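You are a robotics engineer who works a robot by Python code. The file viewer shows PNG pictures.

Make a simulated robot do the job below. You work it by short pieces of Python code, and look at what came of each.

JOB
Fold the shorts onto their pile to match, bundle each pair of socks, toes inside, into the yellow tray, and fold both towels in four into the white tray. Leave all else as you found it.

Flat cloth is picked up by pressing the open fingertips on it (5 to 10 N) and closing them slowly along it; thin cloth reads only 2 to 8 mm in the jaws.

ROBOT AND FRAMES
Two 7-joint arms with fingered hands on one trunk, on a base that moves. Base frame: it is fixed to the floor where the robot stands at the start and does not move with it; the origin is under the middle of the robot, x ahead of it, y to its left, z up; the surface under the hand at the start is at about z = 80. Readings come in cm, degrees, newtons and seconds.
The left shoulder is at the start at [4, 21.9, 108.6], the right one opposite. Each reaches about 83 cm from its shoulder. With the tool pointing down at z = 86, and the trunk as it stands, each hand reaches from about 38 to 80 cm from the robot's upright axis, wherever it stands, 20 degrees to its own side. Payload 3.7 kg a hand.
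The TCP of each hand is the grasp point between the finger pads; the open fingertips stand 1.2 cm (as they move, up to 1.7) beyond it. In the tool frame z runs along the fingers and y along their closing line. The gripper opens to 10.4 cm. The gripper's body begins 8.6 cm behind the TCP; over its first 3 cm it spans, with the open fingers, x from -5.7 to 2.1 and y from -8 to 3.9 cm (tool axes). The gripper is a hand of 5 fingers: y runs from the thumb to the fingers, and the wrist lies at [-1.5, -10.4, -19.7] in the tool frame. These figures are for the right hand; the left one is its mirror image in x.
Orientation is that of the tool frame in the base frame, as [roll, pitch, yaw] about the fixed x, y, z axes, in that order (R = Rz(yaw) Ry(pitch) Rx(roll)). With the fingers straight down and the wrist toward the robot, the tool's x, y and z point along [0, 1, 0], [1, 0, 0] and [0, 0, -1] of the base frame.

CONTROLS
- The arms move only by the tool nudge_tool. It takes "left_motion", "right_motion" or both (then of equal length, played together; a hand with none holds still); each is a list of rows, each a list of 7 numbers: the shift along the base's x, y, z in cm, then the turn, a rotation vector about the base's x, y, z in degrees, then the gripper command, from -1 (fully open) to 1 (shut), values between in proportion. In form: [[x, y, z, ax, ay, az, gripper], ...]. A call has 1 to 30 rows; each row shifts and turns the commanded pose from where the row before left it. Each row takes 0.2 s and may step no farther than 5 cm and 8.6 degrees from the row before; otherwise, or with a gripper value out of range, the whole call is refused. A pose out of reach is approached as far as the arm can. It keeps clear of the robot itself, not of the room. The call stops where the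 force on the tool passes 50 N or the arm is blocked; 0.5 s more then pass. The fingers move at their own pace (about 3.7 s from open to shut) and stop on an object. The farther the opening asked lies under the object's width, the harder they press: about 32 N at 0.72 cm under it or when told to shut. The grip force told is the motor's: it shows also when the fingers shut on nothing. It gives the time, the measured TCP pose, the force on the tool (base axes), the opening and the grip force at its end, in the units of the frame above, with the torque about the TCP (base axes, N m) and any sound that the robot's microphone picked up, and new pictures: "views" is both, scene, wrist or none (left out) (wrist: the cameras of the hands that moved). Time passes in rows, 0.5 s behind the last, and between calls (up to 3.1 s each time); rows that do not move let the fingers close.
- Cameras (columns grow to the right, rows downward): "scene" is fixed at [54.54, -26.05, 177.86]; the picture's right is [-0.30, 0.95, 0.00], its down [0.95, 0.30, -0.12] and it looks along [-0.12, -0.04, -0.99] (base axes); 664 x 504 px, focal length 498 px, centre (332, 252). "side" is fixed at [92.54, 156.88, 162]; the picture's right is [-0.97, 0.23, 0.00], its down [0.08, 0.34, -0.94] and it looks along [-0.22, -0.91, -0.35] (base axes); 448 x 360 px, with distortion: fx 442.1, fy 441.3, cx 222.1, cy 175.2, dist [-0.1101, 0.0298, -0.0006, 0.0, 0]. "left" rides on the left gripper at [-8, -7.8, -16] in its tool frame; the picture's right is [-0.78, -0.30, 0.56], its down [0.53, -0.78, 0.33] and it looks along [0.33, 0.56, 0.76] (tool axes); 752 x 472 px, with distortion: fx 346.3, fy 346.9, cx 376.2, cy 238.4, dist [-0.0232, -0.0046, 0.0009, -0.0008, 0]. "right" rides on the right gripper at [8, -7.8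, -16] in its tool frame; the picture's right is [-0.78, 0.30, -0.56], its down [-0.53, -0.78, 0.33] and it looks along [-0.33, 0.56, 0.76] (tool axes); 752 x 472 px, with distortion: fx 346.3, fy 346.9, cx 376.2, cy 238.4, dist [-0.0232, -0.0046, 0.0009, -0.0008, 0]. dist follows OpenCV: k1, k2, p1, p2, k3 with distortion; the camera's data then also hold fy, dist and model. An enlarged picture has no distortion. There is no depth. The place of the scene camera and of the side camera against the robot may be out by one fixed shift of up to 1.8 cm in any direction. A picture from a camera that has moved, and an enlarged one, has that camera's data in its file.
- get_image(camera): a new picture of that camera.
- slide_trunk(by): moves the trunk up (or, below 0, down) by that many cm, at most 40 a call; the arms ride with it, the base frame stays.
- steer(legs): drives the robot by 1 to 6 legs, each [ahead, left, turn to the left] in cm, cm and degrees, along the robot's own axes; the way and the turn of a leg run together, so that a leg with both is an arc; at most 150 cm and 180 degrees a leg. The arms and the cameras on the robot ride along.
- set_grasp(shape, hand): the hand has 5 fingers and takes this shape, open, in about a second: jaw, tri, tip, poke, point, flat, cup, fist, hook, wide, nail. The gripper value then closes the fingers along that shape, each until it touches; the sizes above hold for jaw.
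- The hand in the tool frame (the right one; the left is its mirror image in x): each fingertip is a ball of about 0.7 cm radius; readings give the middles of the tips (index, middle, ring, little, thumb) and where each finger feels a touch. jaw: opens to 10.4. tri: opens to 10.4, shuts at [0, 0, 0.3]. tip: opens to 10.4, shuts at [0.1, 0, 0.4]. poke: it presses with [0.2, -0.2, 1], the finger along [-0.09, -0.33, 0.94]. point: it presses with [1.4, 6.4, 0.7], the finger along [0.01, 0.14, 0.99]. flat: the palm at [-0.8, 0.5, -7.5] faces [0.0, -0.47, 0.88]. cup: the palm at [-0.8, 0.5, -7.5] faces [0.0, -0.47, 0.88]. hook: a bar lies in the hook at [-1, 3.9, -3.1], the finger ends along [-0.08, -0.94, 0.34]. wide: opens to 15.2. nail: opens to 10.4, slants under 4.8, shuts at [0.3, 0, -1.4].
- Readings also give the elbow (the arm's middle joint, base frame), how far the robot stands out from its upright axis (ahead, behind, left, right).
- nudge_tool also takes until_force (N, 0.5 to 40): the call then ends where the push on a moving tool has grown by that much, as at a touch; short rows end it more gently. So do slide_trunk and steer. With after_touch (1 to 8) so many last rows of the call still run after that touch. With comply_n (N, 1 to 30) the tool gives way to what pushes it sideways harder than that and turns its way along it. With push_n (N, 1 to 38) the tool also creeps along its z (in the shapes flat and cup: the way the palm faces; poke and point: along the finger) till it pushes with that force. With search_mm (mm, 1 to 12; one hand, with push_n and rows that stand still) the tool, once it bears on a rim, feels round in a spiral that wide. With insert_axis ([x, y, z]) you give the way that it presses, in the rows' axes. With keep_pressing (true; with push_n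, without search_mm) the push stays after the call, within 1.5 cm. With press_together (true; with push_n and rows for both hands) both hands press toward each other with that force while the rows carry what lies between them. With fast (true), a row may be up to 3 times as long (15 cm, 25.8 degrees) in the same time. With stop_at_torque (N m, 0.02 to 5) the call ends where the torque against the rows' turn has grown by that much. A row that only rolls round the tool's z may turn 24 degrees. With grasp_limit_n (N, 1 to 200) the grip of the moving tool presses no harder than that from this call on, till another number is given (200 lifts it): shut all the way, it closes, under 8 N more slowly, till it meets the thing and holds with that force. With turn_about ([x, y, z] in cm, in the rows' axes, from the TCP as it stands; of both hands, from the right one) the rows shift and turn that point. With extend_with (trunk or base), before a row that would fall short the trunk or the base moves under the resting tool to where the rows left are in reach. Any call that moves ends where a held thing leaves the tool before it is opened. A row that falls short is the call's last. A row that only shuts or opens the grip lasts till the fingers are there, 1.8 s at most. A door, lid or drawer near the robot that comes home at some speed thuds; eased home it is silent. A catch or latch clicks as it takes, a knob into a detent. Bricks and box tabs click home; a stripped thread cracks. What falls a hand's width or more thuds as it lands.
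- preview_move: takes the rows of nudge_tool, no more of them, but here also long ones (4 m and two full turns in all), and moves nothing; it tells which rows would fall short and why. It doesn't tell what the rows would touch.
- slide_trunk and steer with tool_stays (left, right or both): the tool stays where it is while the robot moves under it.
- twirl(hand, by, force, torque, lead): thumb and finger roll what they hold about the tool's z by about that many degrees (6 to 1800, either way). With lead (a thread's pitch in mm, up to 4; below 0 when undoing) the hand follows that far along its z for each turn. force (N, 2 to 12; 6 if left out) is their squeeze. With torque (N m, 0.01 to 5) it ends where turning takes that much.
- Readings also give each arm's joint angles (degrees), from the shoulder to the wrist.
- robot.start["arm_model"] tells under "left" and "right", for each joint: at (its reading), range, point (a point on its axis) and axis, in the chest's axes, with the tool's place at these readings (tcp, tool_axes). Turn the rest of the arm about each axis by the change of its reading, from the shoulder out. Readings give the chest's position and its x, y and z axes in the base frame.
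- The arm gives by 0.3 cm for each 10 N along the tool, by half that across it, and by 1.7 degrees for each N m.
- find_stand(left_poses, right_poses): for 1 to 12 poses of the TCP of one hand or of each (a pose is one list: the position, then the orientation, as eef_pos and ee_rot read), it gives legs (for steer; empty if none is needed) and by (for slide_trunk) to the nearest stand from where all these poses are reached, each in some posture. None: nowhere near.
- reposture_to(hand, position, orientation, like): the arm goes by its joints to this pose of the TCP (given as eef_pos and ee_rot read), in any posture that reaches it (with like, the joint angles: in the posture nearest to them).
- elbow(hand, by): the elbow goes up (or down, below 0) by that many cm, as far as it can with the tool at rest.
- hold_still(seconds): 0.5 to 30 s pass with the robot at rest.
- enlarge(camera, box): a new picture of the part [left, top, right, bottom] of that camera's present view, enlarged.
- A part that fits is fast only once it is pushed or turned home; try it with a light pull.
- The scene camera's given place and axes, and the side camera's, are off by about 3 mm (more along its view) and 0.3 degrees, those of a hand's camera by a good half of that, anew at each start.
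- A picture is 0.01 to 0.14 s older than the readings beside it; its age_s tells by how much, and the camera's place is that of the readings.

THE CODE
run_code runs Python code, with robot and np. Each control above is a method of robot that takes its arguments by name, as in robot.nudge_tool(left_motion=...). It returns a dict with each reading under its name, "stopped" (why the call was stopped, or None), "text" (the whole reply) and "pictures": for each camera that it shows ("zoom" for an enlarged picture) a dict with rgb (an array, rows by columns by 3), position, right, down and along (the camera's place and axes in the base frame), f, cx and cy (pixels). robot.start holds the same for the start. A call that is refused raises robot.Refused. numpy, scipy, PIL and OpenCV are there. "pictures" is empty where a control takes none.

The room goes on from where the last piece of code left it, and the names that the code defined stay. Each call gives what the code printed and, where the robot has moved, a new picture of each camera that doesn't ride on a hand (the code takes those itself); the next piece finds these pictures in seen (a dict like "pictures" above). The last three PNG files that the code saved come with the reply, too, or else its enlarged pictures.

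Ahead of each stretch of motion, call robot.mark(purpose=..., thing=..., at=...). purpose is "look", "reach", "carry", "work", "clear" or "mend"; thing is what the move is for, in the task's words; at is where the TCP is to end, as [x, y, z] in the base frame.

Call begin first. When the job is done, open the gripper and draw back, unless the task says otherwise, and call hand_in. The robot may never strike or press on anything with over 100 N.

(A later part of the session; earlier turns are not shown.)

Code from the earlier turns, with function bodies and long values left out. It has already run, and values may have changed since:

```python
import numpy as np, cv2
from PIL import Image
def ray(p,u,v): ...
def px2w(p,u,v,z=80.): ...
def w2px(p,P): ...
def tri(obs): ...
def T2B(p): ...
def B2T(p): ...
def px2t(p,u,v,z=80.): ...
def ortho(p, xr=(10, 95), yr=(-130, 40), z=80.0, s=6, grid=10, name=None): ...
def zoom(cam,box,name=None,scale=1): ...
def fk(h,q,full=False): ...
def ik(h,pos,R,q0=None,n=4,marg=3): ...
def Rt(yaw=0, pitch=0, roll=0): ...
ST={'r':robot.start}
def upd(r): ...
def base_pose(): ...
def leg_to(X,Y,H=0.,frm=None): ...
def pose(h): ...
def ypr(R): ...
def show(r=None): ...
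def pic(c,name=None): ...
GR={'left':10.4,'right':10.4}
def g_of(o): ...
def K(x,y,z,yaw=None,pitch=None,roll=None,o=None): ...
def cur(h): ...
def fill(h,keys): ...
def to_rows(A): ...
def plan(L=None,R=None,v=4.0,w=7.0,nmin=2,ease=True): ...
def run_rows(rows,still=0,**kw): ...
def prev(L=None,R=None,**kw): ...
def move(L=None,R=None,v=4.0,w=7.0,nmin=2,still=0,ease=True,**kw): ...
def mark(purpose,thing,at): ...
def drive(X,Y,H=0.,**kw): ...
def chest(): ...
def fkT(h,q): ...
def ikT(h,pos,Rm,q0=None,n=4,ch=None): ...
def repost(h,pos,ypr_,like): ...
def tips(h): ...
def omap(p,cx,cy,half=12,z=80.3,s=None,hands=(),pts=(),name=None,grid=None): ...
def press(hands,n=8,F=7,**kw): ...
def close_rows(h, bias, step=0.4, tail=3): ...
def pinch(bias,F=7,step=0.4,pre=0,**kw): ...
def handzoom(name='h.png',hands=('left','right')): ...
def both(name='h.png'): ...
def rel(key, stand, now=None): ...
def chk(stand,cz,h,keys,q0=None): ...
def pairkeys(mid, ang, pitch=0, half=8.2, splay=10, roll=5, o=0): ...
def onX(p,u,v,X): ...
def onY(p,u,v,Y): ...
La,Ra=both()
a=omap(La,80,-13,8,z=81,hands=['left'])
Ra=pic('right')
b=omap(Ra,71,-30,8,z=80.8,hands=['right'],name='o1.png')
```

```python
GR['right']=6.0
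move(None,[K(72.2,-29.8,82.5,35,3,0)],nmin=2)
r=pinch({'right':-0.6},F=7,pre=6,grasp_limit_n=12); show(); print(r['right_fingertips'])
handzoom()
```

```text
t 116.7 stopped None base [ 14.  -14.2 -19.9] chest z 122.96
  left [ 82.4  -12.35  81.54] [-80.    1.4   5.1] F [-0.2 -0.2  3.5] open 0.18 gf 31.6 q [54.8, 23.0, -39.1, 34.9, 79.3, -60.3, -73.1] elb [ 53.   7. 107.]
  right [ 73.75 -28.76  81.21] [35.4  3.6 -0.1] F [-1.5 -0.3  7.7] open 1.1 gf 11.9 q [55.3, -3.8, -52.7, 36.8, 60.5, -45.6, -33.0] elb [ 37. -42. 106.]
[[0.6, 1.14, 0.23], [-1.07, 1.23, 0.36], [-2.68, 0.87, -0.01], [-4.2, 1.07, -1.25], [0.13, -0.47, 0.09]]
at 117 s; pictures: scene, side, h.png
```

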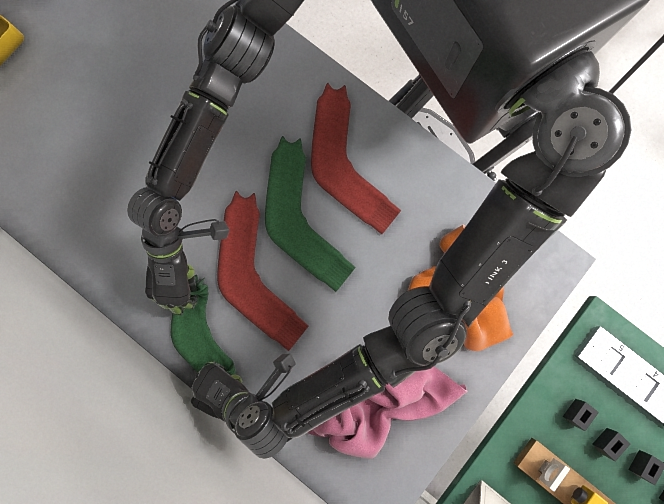

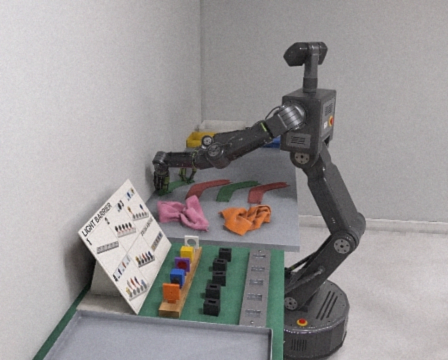

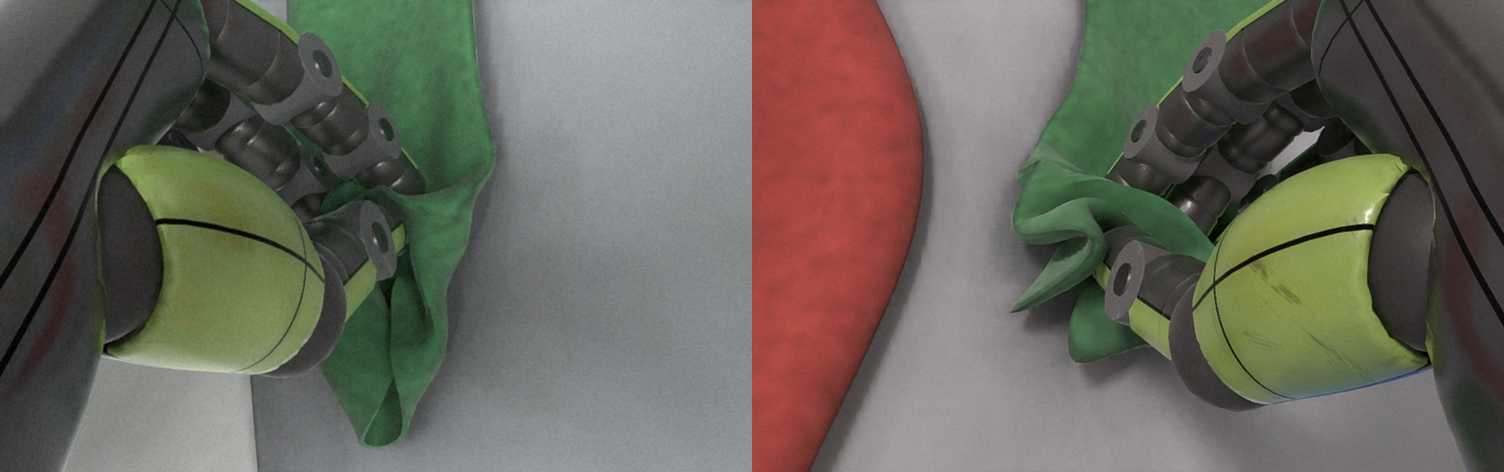

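```python
pl,pr=cur('left'),cur('right'); GL,GRt=pl.copy(),pr.copy()
mark('carry','green sock',[pl[0]-24,pl[1],89])
move([K(pl[0]-0.7,pl[1],85),K(pl[0]-6,pl[1],90.5)],[K(pr[0]-0.7,pr[1],85),K(pr[0]-6,pr[1],90.5)],v=2.5,grasp_limit_n=14); show()
zoom('side',[145,130,245,205],'z1.png',2); both();
```

```text
t 118.4 stopped None base [ 14.  -14.2 -19.9] chest z 122.87
  left [ 76.4  -12.22  90.34] [-79.9   1.3   5.2] F [-0.5 -0.4  0.8] open 0.06 gf 14.0 q [47.4, 37.8, -39.2, 75.4, 74.8, -67.2, -44.8] elb [ 50.  16. 107.]
  right [ 67.59 -28.82  90.19] [35.2  3.2  0.1] F [-0.3  0.2 -0.1] open 0.67 gf 14.0 q [54.4, 13.0, -58.3, 76.7, 54.4, -60.0, -5.9] elb [ 33. -50. 106.]
at 119 s; pictures: scene, side, z1.png, h.png
```

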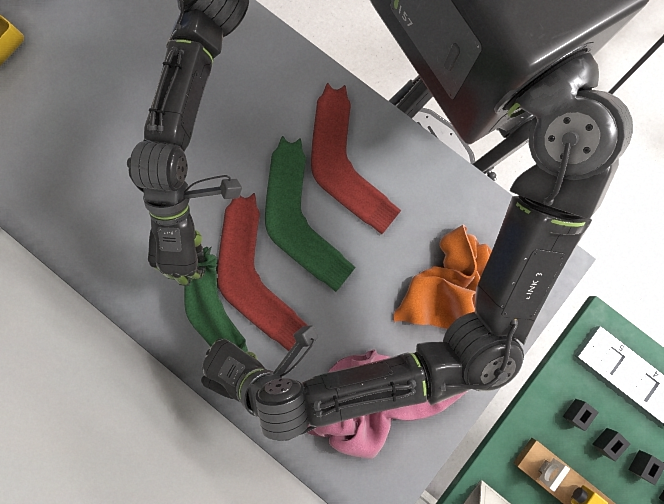

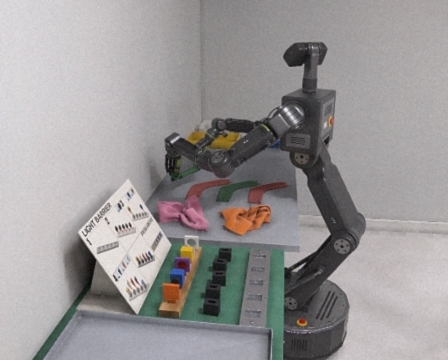

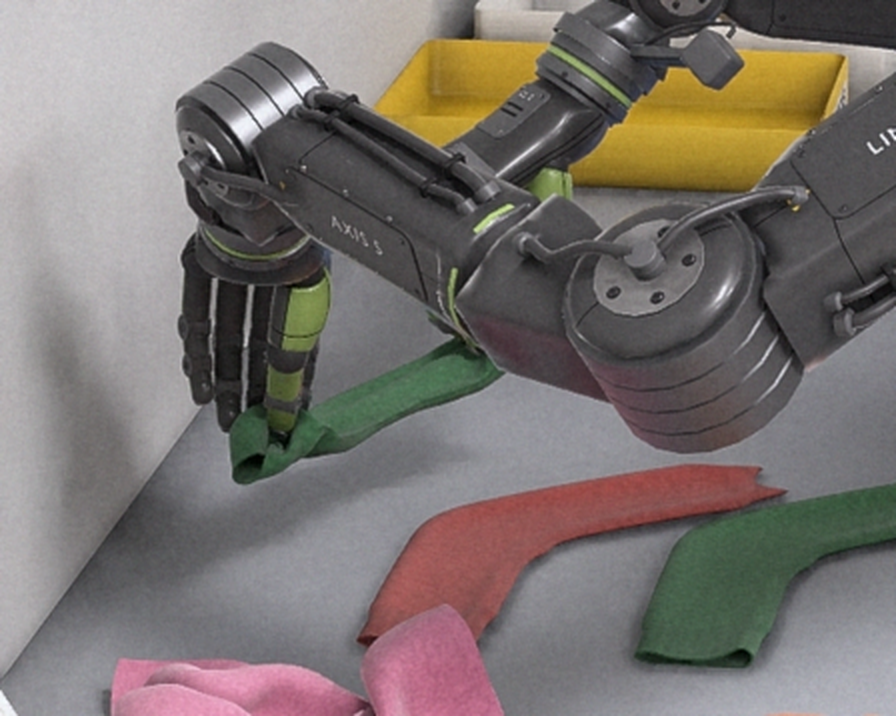

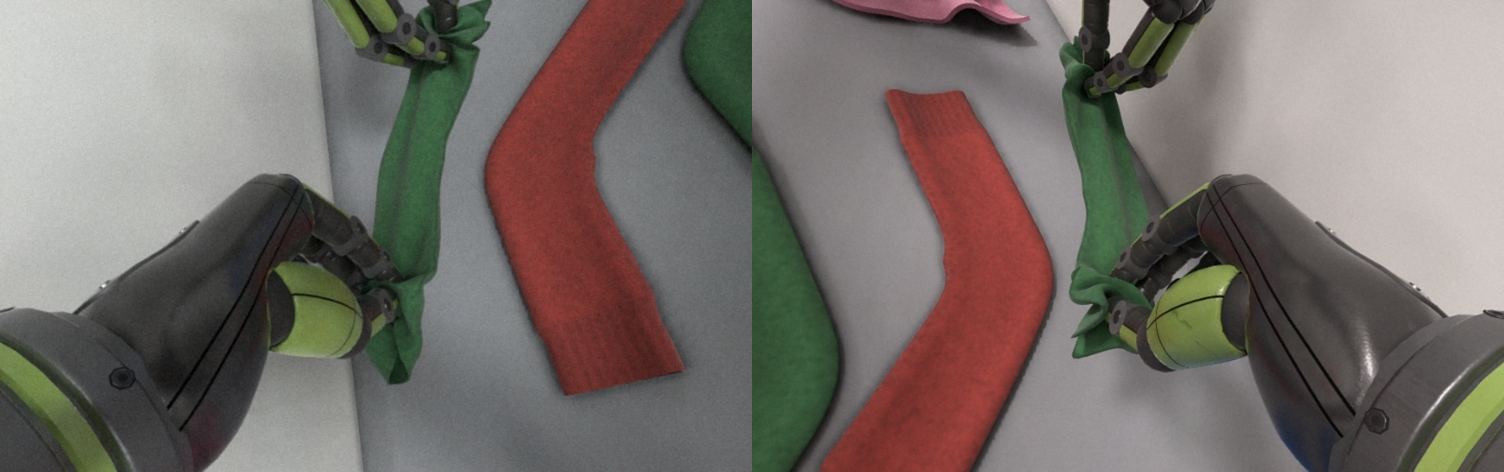

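```python
mark('carry','green sock',[53.3,-12.2,82.8])
drive(-1,-14.2,-20)
tl=GL[:3]+[-29.1,0,0]; tr=GRt[:3]+[-29.1,0.3,0]
move([K(tl[0]+7,tl[1],85.6),K(tl[0]+3.5,tl[1],83.6),K(tl[0],tl[1],82.6)],[K(tr[0]+7,tr[1]+0.3,85.6),K(tr[0]+3.5,tr[1]+0.3,83.6),K(tr[0],tr[1],82.6)],v=1.6); show()
La,Ra=both(); zoom('side',[185,150,265,210],'z1.png',2);
```

```text
t 123.0 stopped None base [ -0.7 -14.2 -20.4] chest z 122.87
  left [ 53.29 -12.33  82.59] [-80.2   1.2   5.3] F [-0.4 -0.6  0.7] open 0.06 gf 13.8 q [31.0, 42.0, -40.0, 90.4, 68.1, -56.9, -38.0] elb [ 30.  19. 103.]
  right [ 44.64 -28.43  82.58] [35.2  3.2  0.3] F [-0.1  0.3 -0.2] open 0.67 gf 14.2 q [40.6, 21.0, -60.7, 90.8, 45.0, -54.9, -0.1] elb [ 11. -52. 101.]
at 123 s; pictures: scene, side, h.png, z1.png
```

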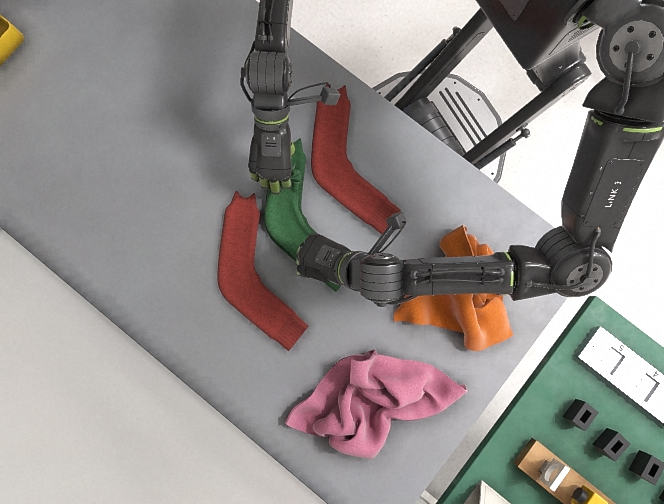

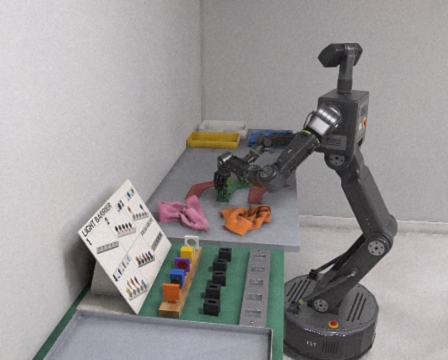

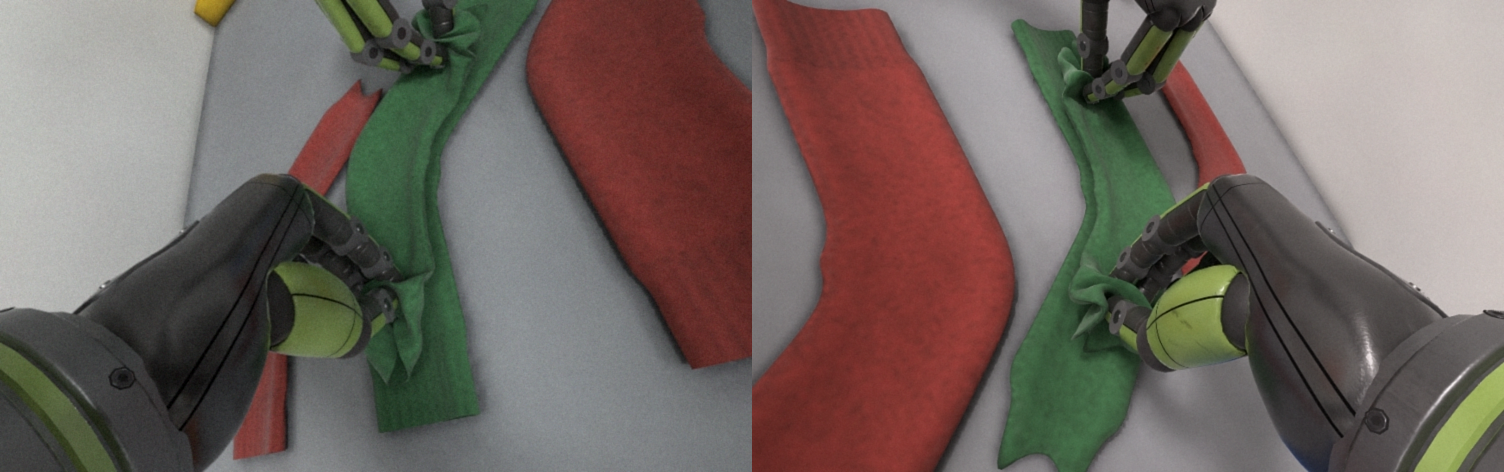

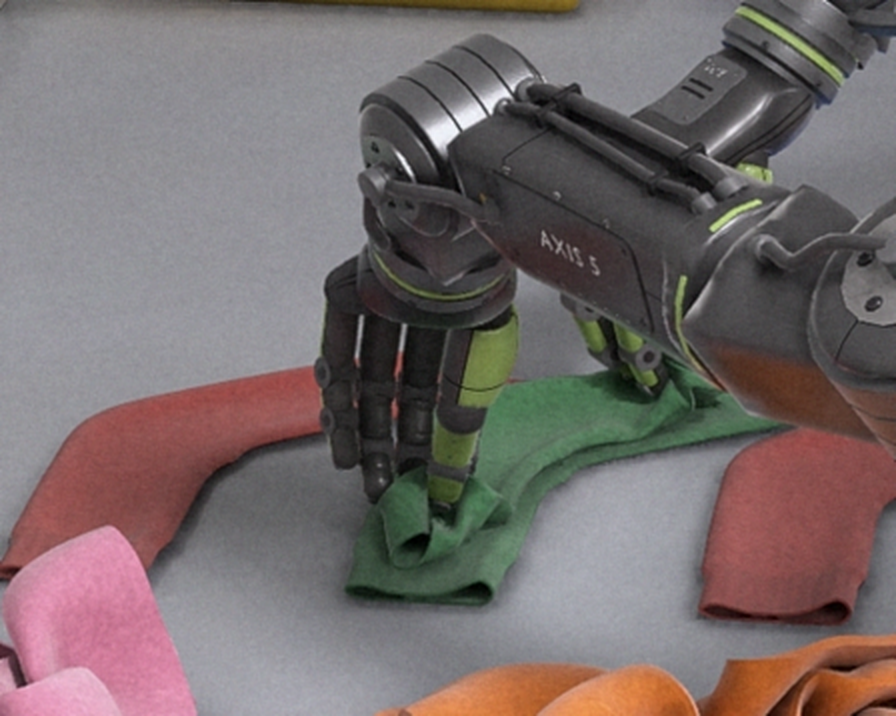

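```python
def along(h,d,dz=0):
    p,Rm=pose(h); y=Rm[:,1].copy(); y[2]=0; y/=np.linalg.norm(y); return p+y*d+[0,0,dz]
mark('clear','green sock',[52.3,-9.5,86])
a=along('left',-3)+[-0.5,0,0]; b=along('right',-3)+[-0.5,0,0]
move([K(*a,o=6.5),K(a[0],a[1],86)],[K(*b,o=6.5),K(b[0],b[1],86)],v=0.55,ease=False); show()
La,Ra=both(); zoom('side',[185,150,265,210],'z1.png',2);
a=omap(La,48,-21,17,z=81,hands=['left','right']); b=omap(Ra,48,-21,17,z=81,hands=['left','right'])
Image.fromarray(np.hstack([a,b])).save('o1.png')
```

```text
t 126.4 stopped None base [ -0.7 -14.2 -20.4] chest z 122.87
  left [52.31 -9.37 85.96] [-80.1   1.2   5.4] F [-0.6 -0.6  0.6] open 6.32 gf 0.1 q [29.3, 48.6, -37.0, 97.7, 71.7, -59.1, -36.0] elb [ 30.  23. 105.]
  right [ 41.69 -30.22  86.02] [35.2  3.2  0.4] F [-0.   0.3 -0.2] open 6.62 gf 0.0 q [40.1, 27.3, -58.5, 101.7, 46.4, -59.8, 3.1] elb [  9. -55. 101.]
at 126 s; pictures: scene, side, h.png, z1.png, o1.png
```

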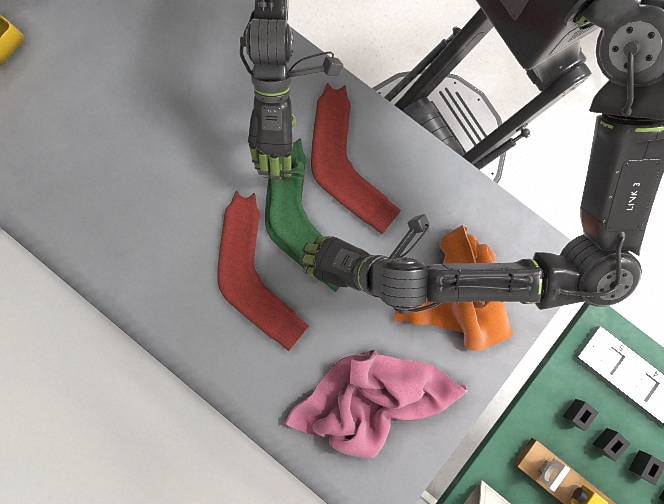

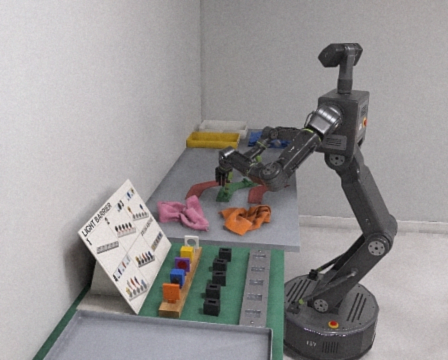

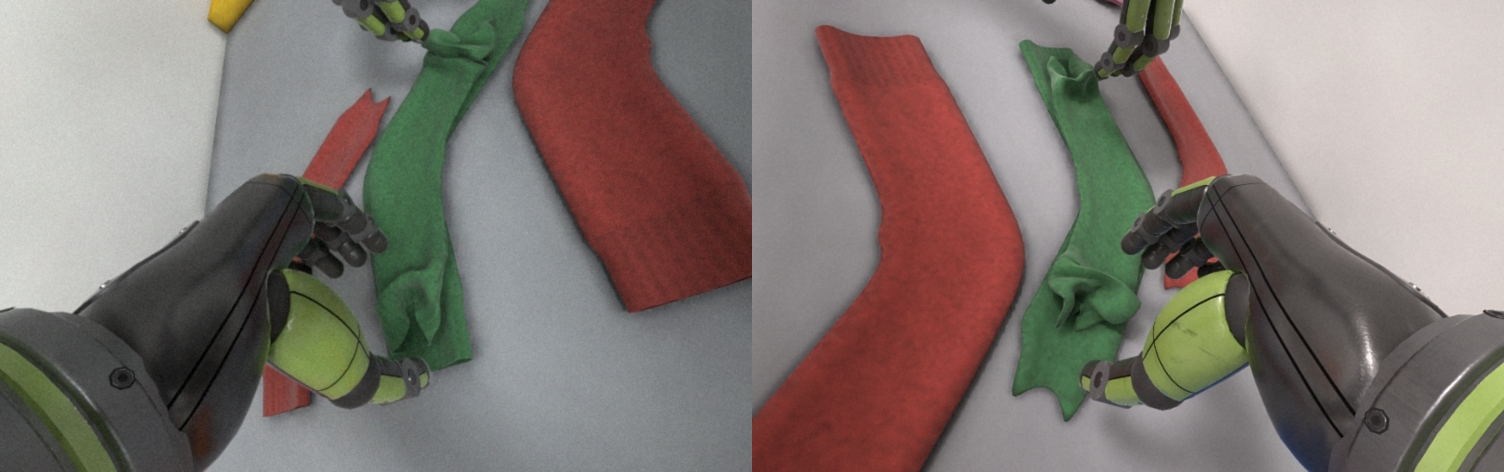

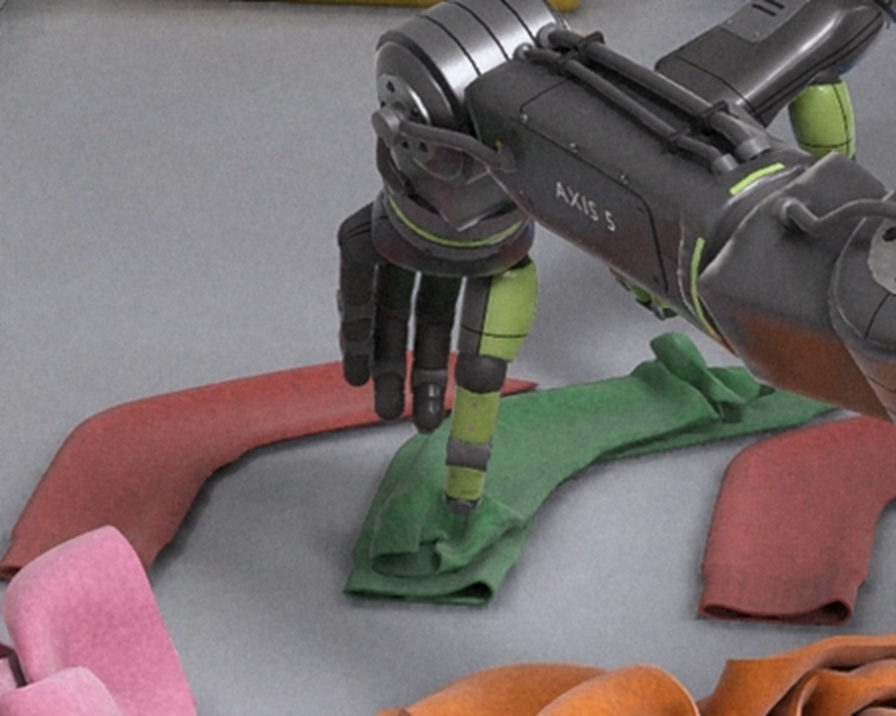

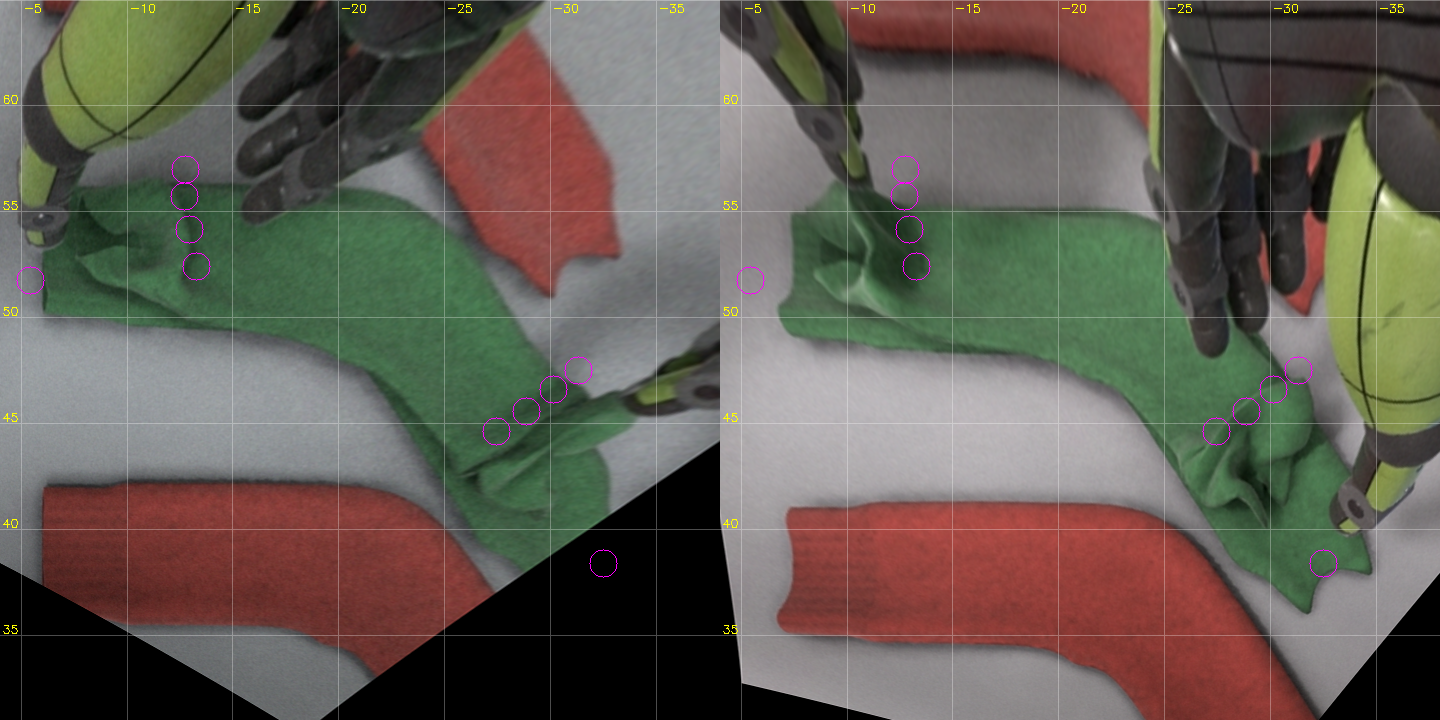

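```python
steps=[[41.7,-30.3,81.7,35,5,0],[51,-23.7,85,35,-45,0],[48.5,-26,82.5,62,40,0],[53.4,-15,85,62,-50,0],[53.4,-19,83,90,40,0],[53.4,-9,84,90,-50,0]]
for st in [(-0.7,-14.2,-20.4),(2,-28,0),(4,-38,15)]:
    print(st); chk(st,122.9,'right',steps,[40,27,-58,101,46,-60,3])
```

```text
(-0.7, -14.2, -20.4)
right [41.7, -30.3, 81.7, 35, 5, 0] err 0.0 [ 36.  27. -60.  96.  44. -52.  -1.] elb [  8. -54. 100.]
right [51, -23.7, 85, 35, -45, 0] err 3.56 [ 73. -20. -90.  25.  76. -78.  -9.] elb [ 26. -34. 114.]
right [48.5, -26, 82.5, 62, 40, 0] err 0.0 [ 37.  12. -47.  56. 118. -52. -96.] elb [ 12. -48.  99.]
right [53.4, -15, 85, 62, -50, 0] err 8.67 [ 71. -20. -90.  40.  68. -74. -20.] elb [ 26. -34. 114.]
right [53.4, -19, 83, 90, 40, 0] err 4.27 [  59.  -12.  -61.    7.  128.  -75. -117.] elb [ 23. -37. 108.]
right [53.4, -9, 84, 90, -50, 0] err 10.39 [ 67. -20. -90.  50.  59. -71. -40.] elb [ 25. -33. 112.]
(2, -28, 0)
right [41.7, -30.3, 81.7, 35, 5, 0] err 0.0 [ 24.  30. -59. 114.  15. -62.  31.] elb [ 18. -64.  97.]
right [51, -23.7, 85, 35, -45, 0] err 0.07 [ 72. -20. -88.  16.  77. -84.   3.] elb [ 34. -37. 114.]
right [48.5, -26, 82.5, 62, 40, 0] err 0.0 [ 13.  19. -34.  87.  93. -33. -74.] elb [ 15. -59.  94.]
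right [53.4, -15, 85, 62, -50, 0] err 6.44 [ 72. -20. -90.  31.  73. -78.  -9.] elb [ 34. -37. 114.]
right [53.4, -19, 83, 90, 40, 0] err 0.0 [  48.    5.  -57.   37.  130.  -60. -105.] elb [ 30. -51. 102.]
right [53.4, -9, 84, 90, -50, 0] err 9.21 [ 70. -20. -90.  41.  65. -72. -27.] elb [ 33. -37. 113.]
(4, -38, 15)
right [41.7, -30.3, 81.7, 35, 5, 0] err 0.0 [ 20.  26. -60. 117.   1. -73.  48.] elb [ 27. -67.  96.]
right [51, -23.7, 85, 35, -45, 0] err 0.0 [ 67.  -9. -72.  33.  62. -90.  20.] elb [ 39. -44. 111.]
right [48.5, -26, 82.5, 62, 40, 0] err 0.0 [ 15.  30. -51.  96.  35.  -6.  -4.] elb [ 25. -70.  96.]
right [53.4, -15, 85, 62, -50, 0] err 5.89 [ 73. -20. -90.  22.  77. -78.  -3.] elb [ 37. -38. 115.]
right [53.4, -19, 83, 90, 40, 0] err 0.0 [  68.   17. -119.   58.   39.   37.   37.] elb [ 43. -58. 111.]
right [53.4, -9, 84, 90, -50, 0] err 9.11 [ 72. -20. -90.  32.  69. -71. -21.] elb [ 37. -39. 114.]
at 126 s; pictures: none, as the robot has not moved
```

```python
stepsR=[[41.7,-30.3,81.7,35,5,0],[50,-24.4,85,35,-35,0]]
stepsL=[[49,-25.5,83.5,-118,-35,0],[51,-21,87,-118,0,0],[53.4,-15,85,-118,40,0],[53.4,-19,83.5,-90,-35,0],[53.4,-9,85,-90,40,0]]
for st in [(-0.7,-14.2,-20.4),(9,-10,-25),(9,-4,-38)]:
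    print(st); chk(st,122.9,'right',stepsR,[40,27,-58,101,46,-60,3]); chk(st,122.9,'left',stepsL,[29,48,-37,98,72,-59,-36])
```

```text
(-0.7, -14.2, -20.4)
right [41.7, -30.3, 81.7, 35, 5, 0] err 0.0 [ 36.  27. -60.  96.  44. -52.  -1.] elb [  8. -54. 100.]
right [50, -24.4, 85, 35, -35, 0] err 0.28 [ 72. -20. -90.  22.  78. -75. -12.] elb [ 26. -34. 114.]
left [49, -25.5, 83.5, -118, -35, 0] err 0.0 [ 58.   8. -67.  63.  56. -89. -49.] elb [ 37.  -2. 107.]
left [51, -21, 87, -118, 0, 0] err 0.0 [ 49.  24. -44.  70.  81. -84. -70.] elb [ 36.   8. 105.]
left [53.4, -15, 85, -118, 40, 0] err 0.19 [  57.   18.  -36.    8.  112. -103. -121.] elb [ 38.   4. 108.]
left [53.4, -19, 83.5, -90, -35, 0] err 0.0 [ 58.  16. -62.  61.  56. -88. -32.] elb [ 38.   2. 107.]
left [53.4, -9, 85, -90, 40, 0] err 0.0 [ 20.  37. -17.  65. 120. -71. -95.] elb [ 27.  19. 100.]
(9, -10, -25)
right [41.7, -30.3, 81.7, 35, 5, 0] err 0.0 [ 29.  39. -60. 112.  45. -50.  -1.] elb [  8. -54. 101.]
right [50, -24.4, 85, 35, -35, 0] err 0.0 [ 61.   0. -77.  68.  58. -88.   5.] elb [ 29. -41. 108.]
left [49, -25.5, 83.5, -118, -35, 0] err 0.0 [ 52.   9. -69.  81.  52. -94. -30.] elb [ 46.   1. 104.]
left [51, -21, 87, -118, 0, 0] err 0.0 [ 40.  31. -48.  95.  77. -77. -50.] elb [ 45.  14. 102.]
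left [53.4, -15, 85, -118, 40, 0] err 0.0 [ 22.  30. -20.  71. 112. -85. -94.] elb [39. 17. 98.]
left [53.4, -19, 83.5, -90, -35, 0] err 0.0 [ 49.  19. -61.  84.  51. -94. -12.] elb [ 47.   6. 104.]
left [53.4, -9, 85, -90, 40, 0] err 0.0 [   0.   53.  -25.   94.  137.  -44. -100.] elb [ 34.  30. 103.]
(9, -4, -38)
right [41.7, -30.3, 81.7, 35, 5, 0] err 0.0 [ 37.  29. -61.  97.  61. -52. -23.] elb [  4. -46. 101.]
right [50, -24.4, 85, 35, -35, 0] err 0.0 [ 65. -11. -81.  52.  63. -83. -11.] elb [ 26. -34. 111.]
left [49, -25.5, 83.5, -118, -35, 0] err 0.0 [ 51.  15. -64.  80.  52. -94. -25.] elb [ 49.   1. 104.]
left [51, -21, 87, -118, 0, 0] err 0.0 [ 37.  39. -46.  99.  76. -70. -41.] elb [ 50.  16. 103.]
left [53.4, -15, 85, -118, 40, 0] err 0.0 [ 11.  37. -15.  80. 117. -73. -93.] elb [43. 22. 98.]
left [53.4, -19, 83.5, -90, -35, 0] err 0.0 [ 48.  27. -59.  86.  53. -93.  -4.] elb [ 51.   7. 104.]
left [53.4, -9, 85, -90, 40, 0] err 0.0 [ 25.  74. -75. 102.  30.  31.  21.] elb [ 48.  32. 114.]
at 126 s; pictures: none, as the robot has not moved
```

```python
mark('reach','green socks',[43.5,-29.3,81.6])
drive(9,-10,-25,tool_stays='right'); show()
GR['right']=6.6
pl=cur('left')
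move([K(pl[0],pl[1]+2,92,-95,-5,0,7)],[K(42.3,-29.9,84.6,35,4,0)],v=2.5)
Ra=pic('right','r1.png'); omap(Ra,44,-28,10,z=80.8,hands=['right'],name='o1.png'); show()
```

```text
t 129.1 stopped None base [  8.9  -9.8 -24.9] chest z 122.83
  left [62.21 -9.44 85.95] [-84.8   1.2   5.3] F [-0.8 -0.5  0.5] open 6.32 gf 0.1 q [29.4, 48.6, -37.0, 97.7, 71.7, -59.2, -36.0] elb [ 42.  24. 105.]
  right [ 41.71 -30.16  86.03] [35.   3.3  0.1] F [0.3 0.1 0.1] open 6.64 gf 0.0 q [34.0, 39.8, -59.3, 117.5, 47.0, -57.9, 3.7] elb [  9. -55. 102.]
t 130.8 stopped None base [  8.9  -9.8 -24.9] chest z 122.83
  left [62.21 -7.41 91.96] [-94.9  -5.1  -0.1] F [-0.7 -0.7  0.7] open 6.99 gf 0.0 q [41.3, 49.1, -38.1, 94.3, 82.0, -77.9, -42.2] elb [ 45.  23. 108.]
  right [ 42.19 -29.94  84.61] [35.   3.7  0.1] F [-0.3  0.3  0. ] open 6.74 gf 0.0 q [33.0, 38.6, -59.9, 114.9, 46.0, -55.7, 2.5] elb [  9. -54. 102.]
at 131 s; pictures: scene, side, r1.png, o1.png
```

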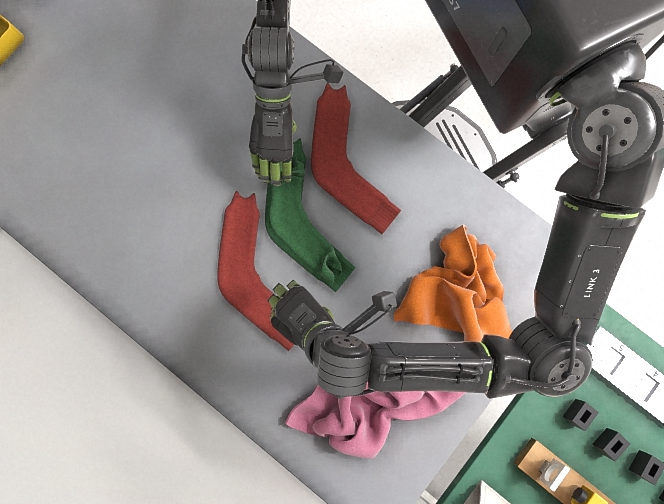

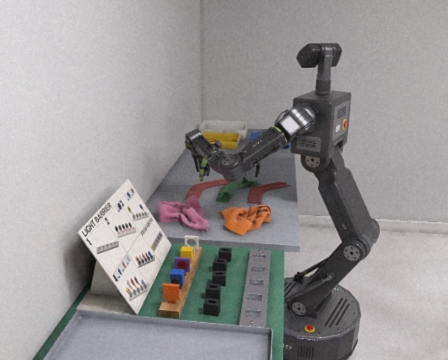

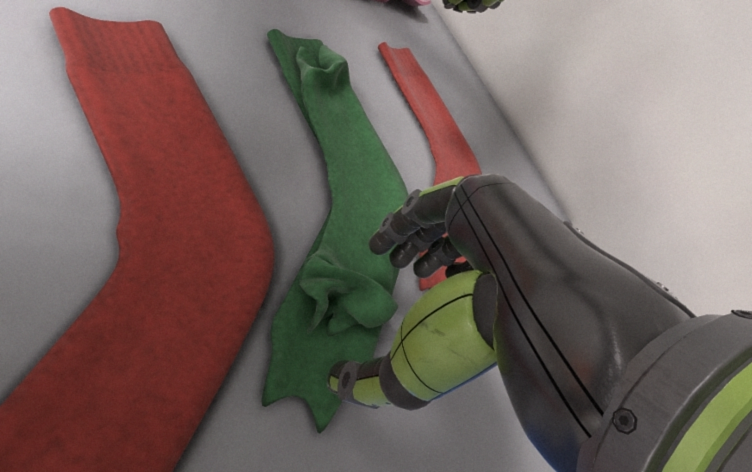

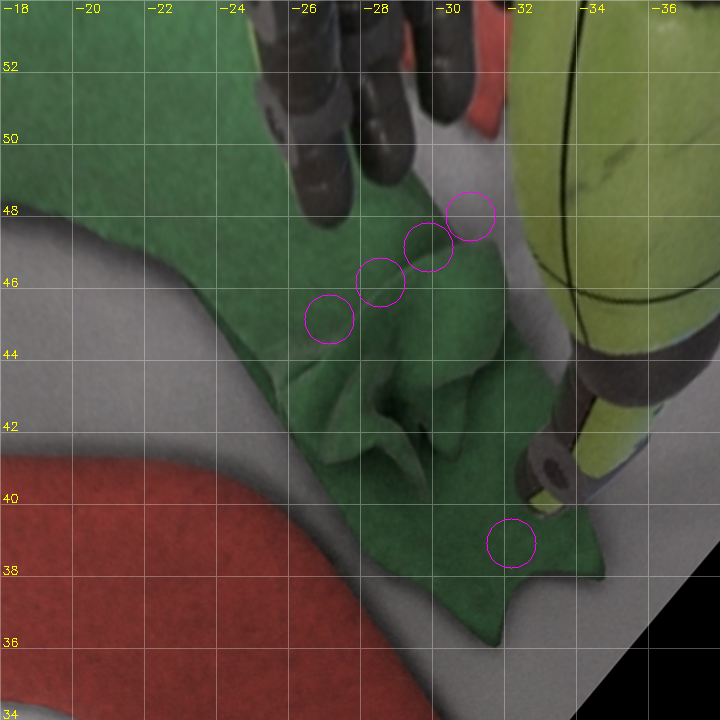

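```python
move(None,[K(42.6,-29.7,82.7,35,4,0)],nmin=2)
r=pinch({'right':-0.6},F=6,pre=6,grasp_limit_n=14); show(); print(r['right_fingertips'])
Ra=pic('right'); zoom('right',[200,170,520,440],'z1.png',1.3); zoom('left',[380,0,752,260],'z2.png',1.3);
```

```text
t 137.6 stopped None base [  8.9  -9.8 -24.9] chest z 122.83
  left [62.19 -7.42 91.97] [-95.   -5.1   0. ] F [-1.  -0.6  0.5] open 6.99 gf 0.0 q [41.3, 49.1, -38.1, 94.2, 82.0, -77.9, -42.2] elb [ 45.  23. 108.]
  right [ 44.42 -28.45  81.1 ] [35.1  4.5 -0. ] F [-0.4  0.1  5.6] open 0.61 gf 13.7 q [32.0, 33.3, -61.8, 106.4, 43.7, -51.2, -0.3] elb [ 11. -52. 100.]
[[0.72, 0.8, 0.44], [-1.12, 0.84, 0.32], [-2.67, 0.35, 0.04], [-4.31, 0.55, -1.24], [0.1, -0.91, 0.17]]
at 138 s; pictures: scene, side, z1.png, z2.png
```

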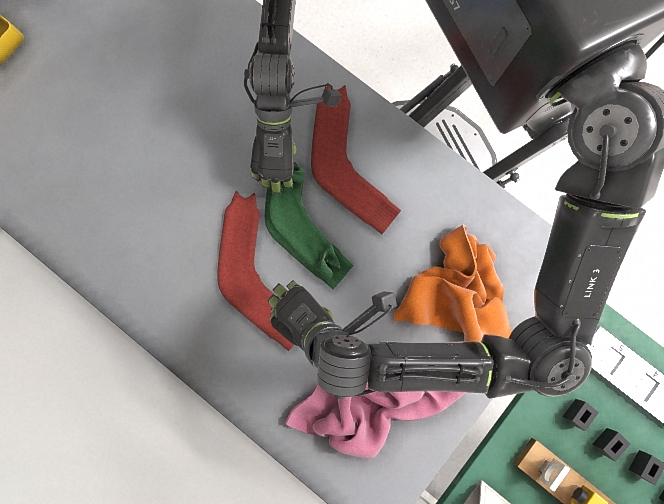

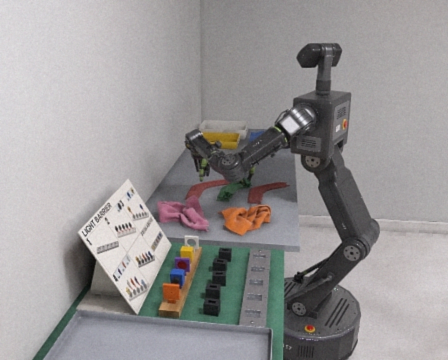

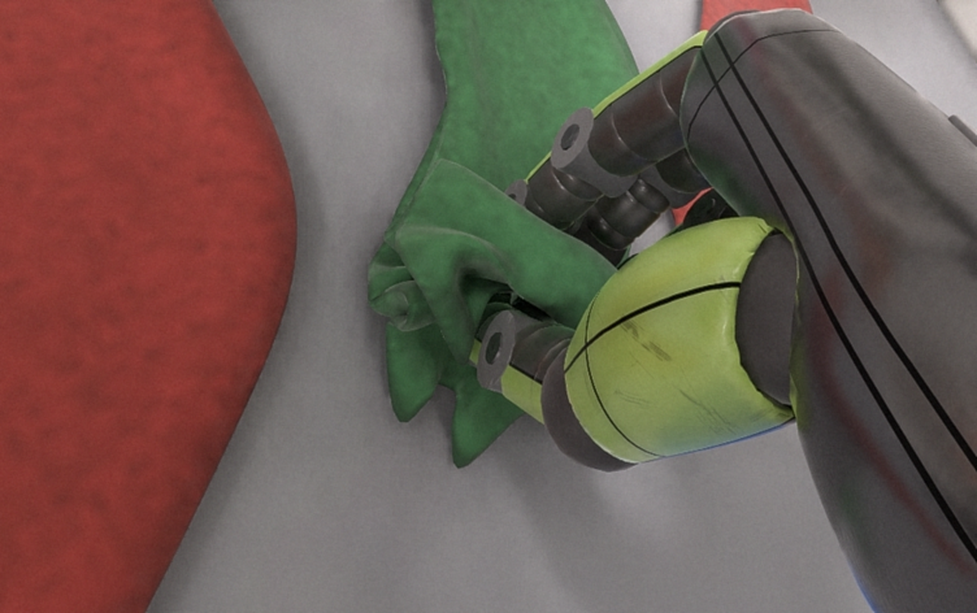

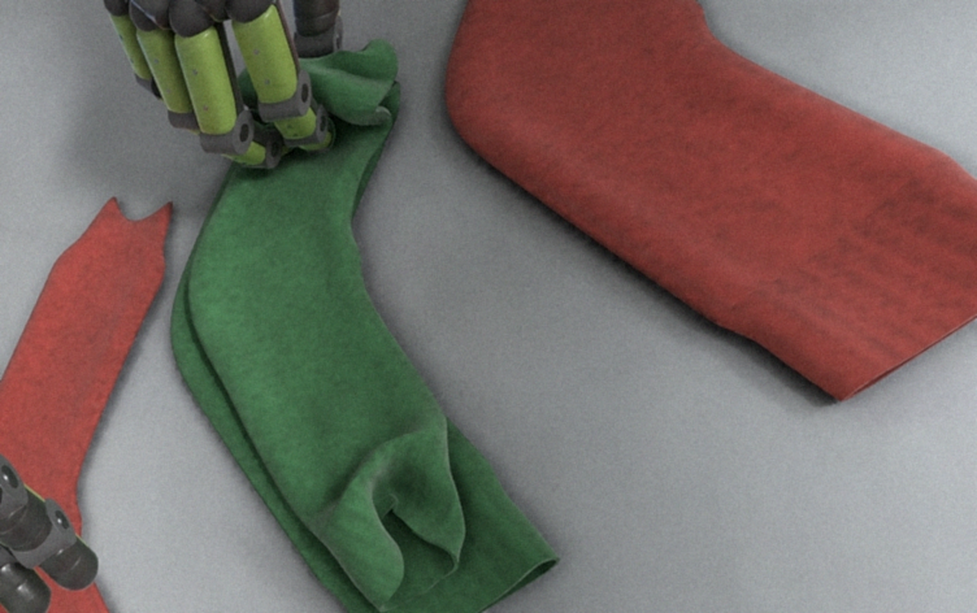

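```python
mark('work','green socks',[51.5,-23.6,84.3])
move(None,[K(45.2,-27.9,84.3,35,-6,0),K(48,-26,86,35,-22,0),K(51.3,-23.7,84.4,35,-38,0)],v=1.3,w=5); show()
zoom('right',[100,100,520,440],'z1.png',1.3); zoom('left',[380,0,752,260],'z2.png',1.3); zoom('side',[205,155,265,205],'z3.png',2);
```

```text
t 140.3 stopped None base [  8.9  -9.8 -24.9] chest z 122.79
  left [62.21 -7.4  91.94] [-95.   -5.1   0. ] F [-0.5 -0.6  0.4] open 6.99 gf 0.0 q [41.3, 49.2, -38.1, 94.7, 81.9, -77.9, -41.9] elb [ 45.  23. 108.]
  right [ 51.25 -23.73  84.05] [ 34.6 -38.2  -0.3] F [-0.3  0.1 -0.1] open 0.38 gf 13.3 q [60.7, -5.2, -75.0, 59.2, 55.8, -89.9, 1.2] elb [ 30. -39. 108.]
at 140 s; pictures: scene, side, z1.png, z2.png, z3.png
```

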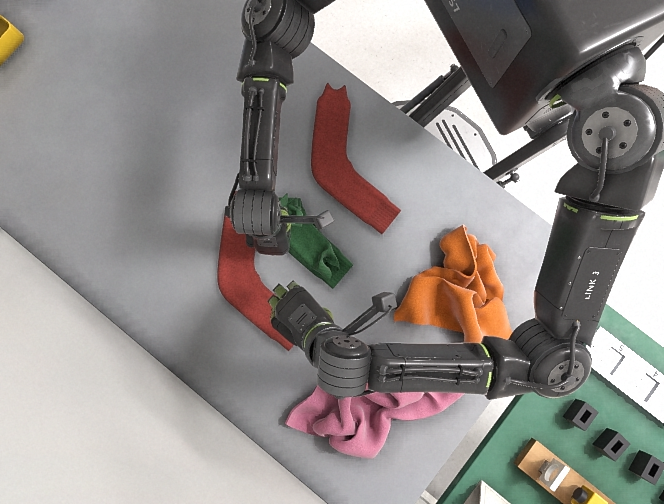

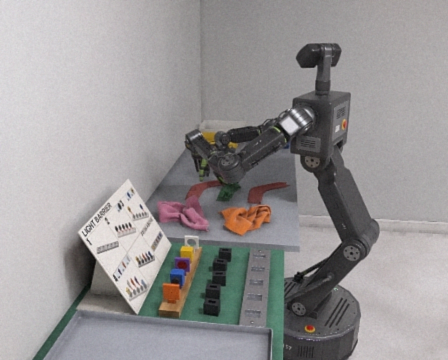

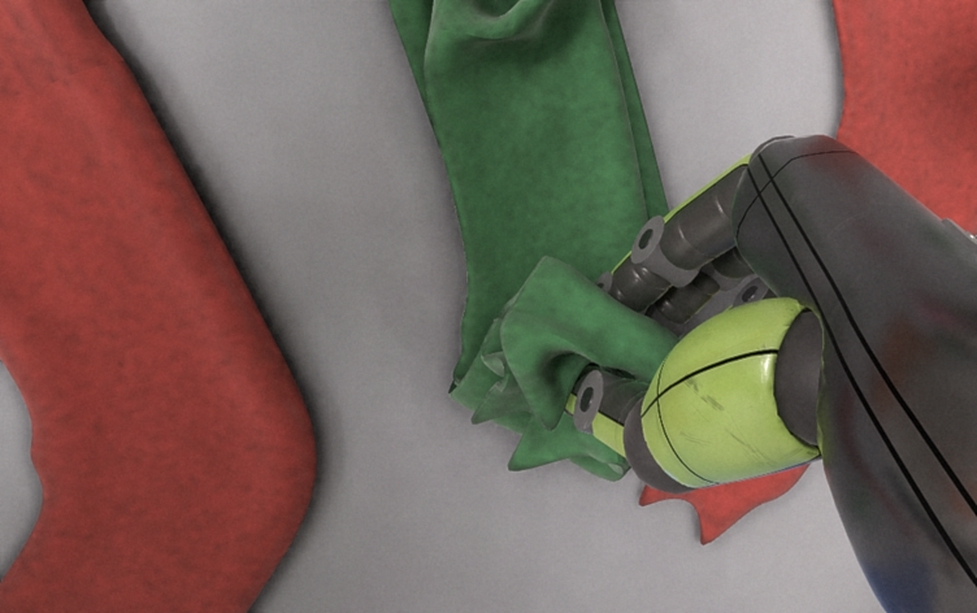

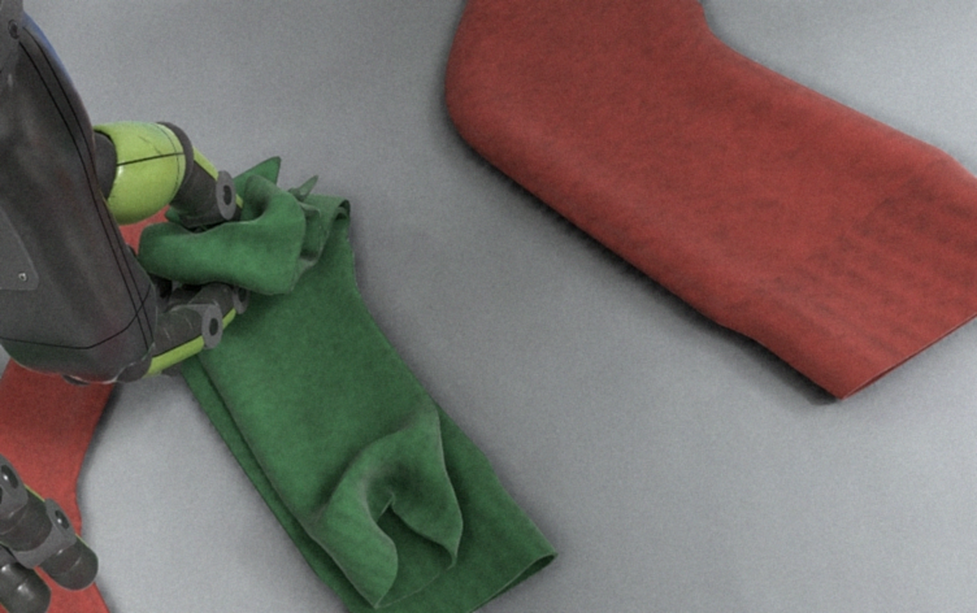

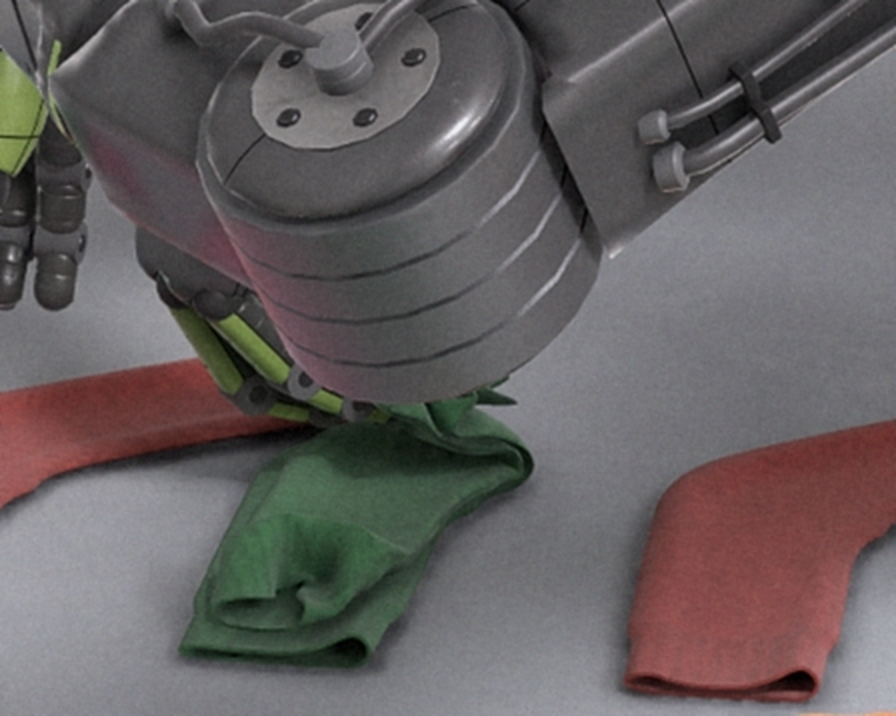

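```python
mark('clear','green socks',[50,-38,95])
GR['right']=4
move(None,[K(52.4,-22.9,84.6,35,-35,0)],nmin=7,ease=False)
move(None,[K(54,-22.2,89,35,-28,0),K(52,-30,94,35,-10,0),K(50,-40,95,35,0,0,6)],v=3); show()
Zk=zoom('scene',[220,130,380,310]); omap(Zk,50,-18,14,z=81.5,name='o1.png')
zoom('left',[380,0,752,260],'z2.png',1.3); zoom('right',[0,0,420,330],'z1.png',1.3);
```

```text
t 144.6 stopped None base [  8.9  -9.8 -24.9] chest z 122.83
  left [62.21 -7.43 91.95] [-95.   -5.1   0. ] F [-0.8 -0.5  0.5] open 6.99 gf 0.1 q [41.2, 49.2, -38.0, 94.5, 82.0, -77.9, -42.1] elb [ 45.  23. 108.]
  right [ 50.08 -40.07  95.09] [35.   0.2  0.2] F [-0.2  0.2 -0.3] open 5.86 gf 0.1 q [63.4, 42.3, -67.9, 98.8, 77.1, -59.2, -9.3] elb [ 15. -59. 113.]
at 145 s; pictures: scene, side, o1.png, z2.png, z1.png
```

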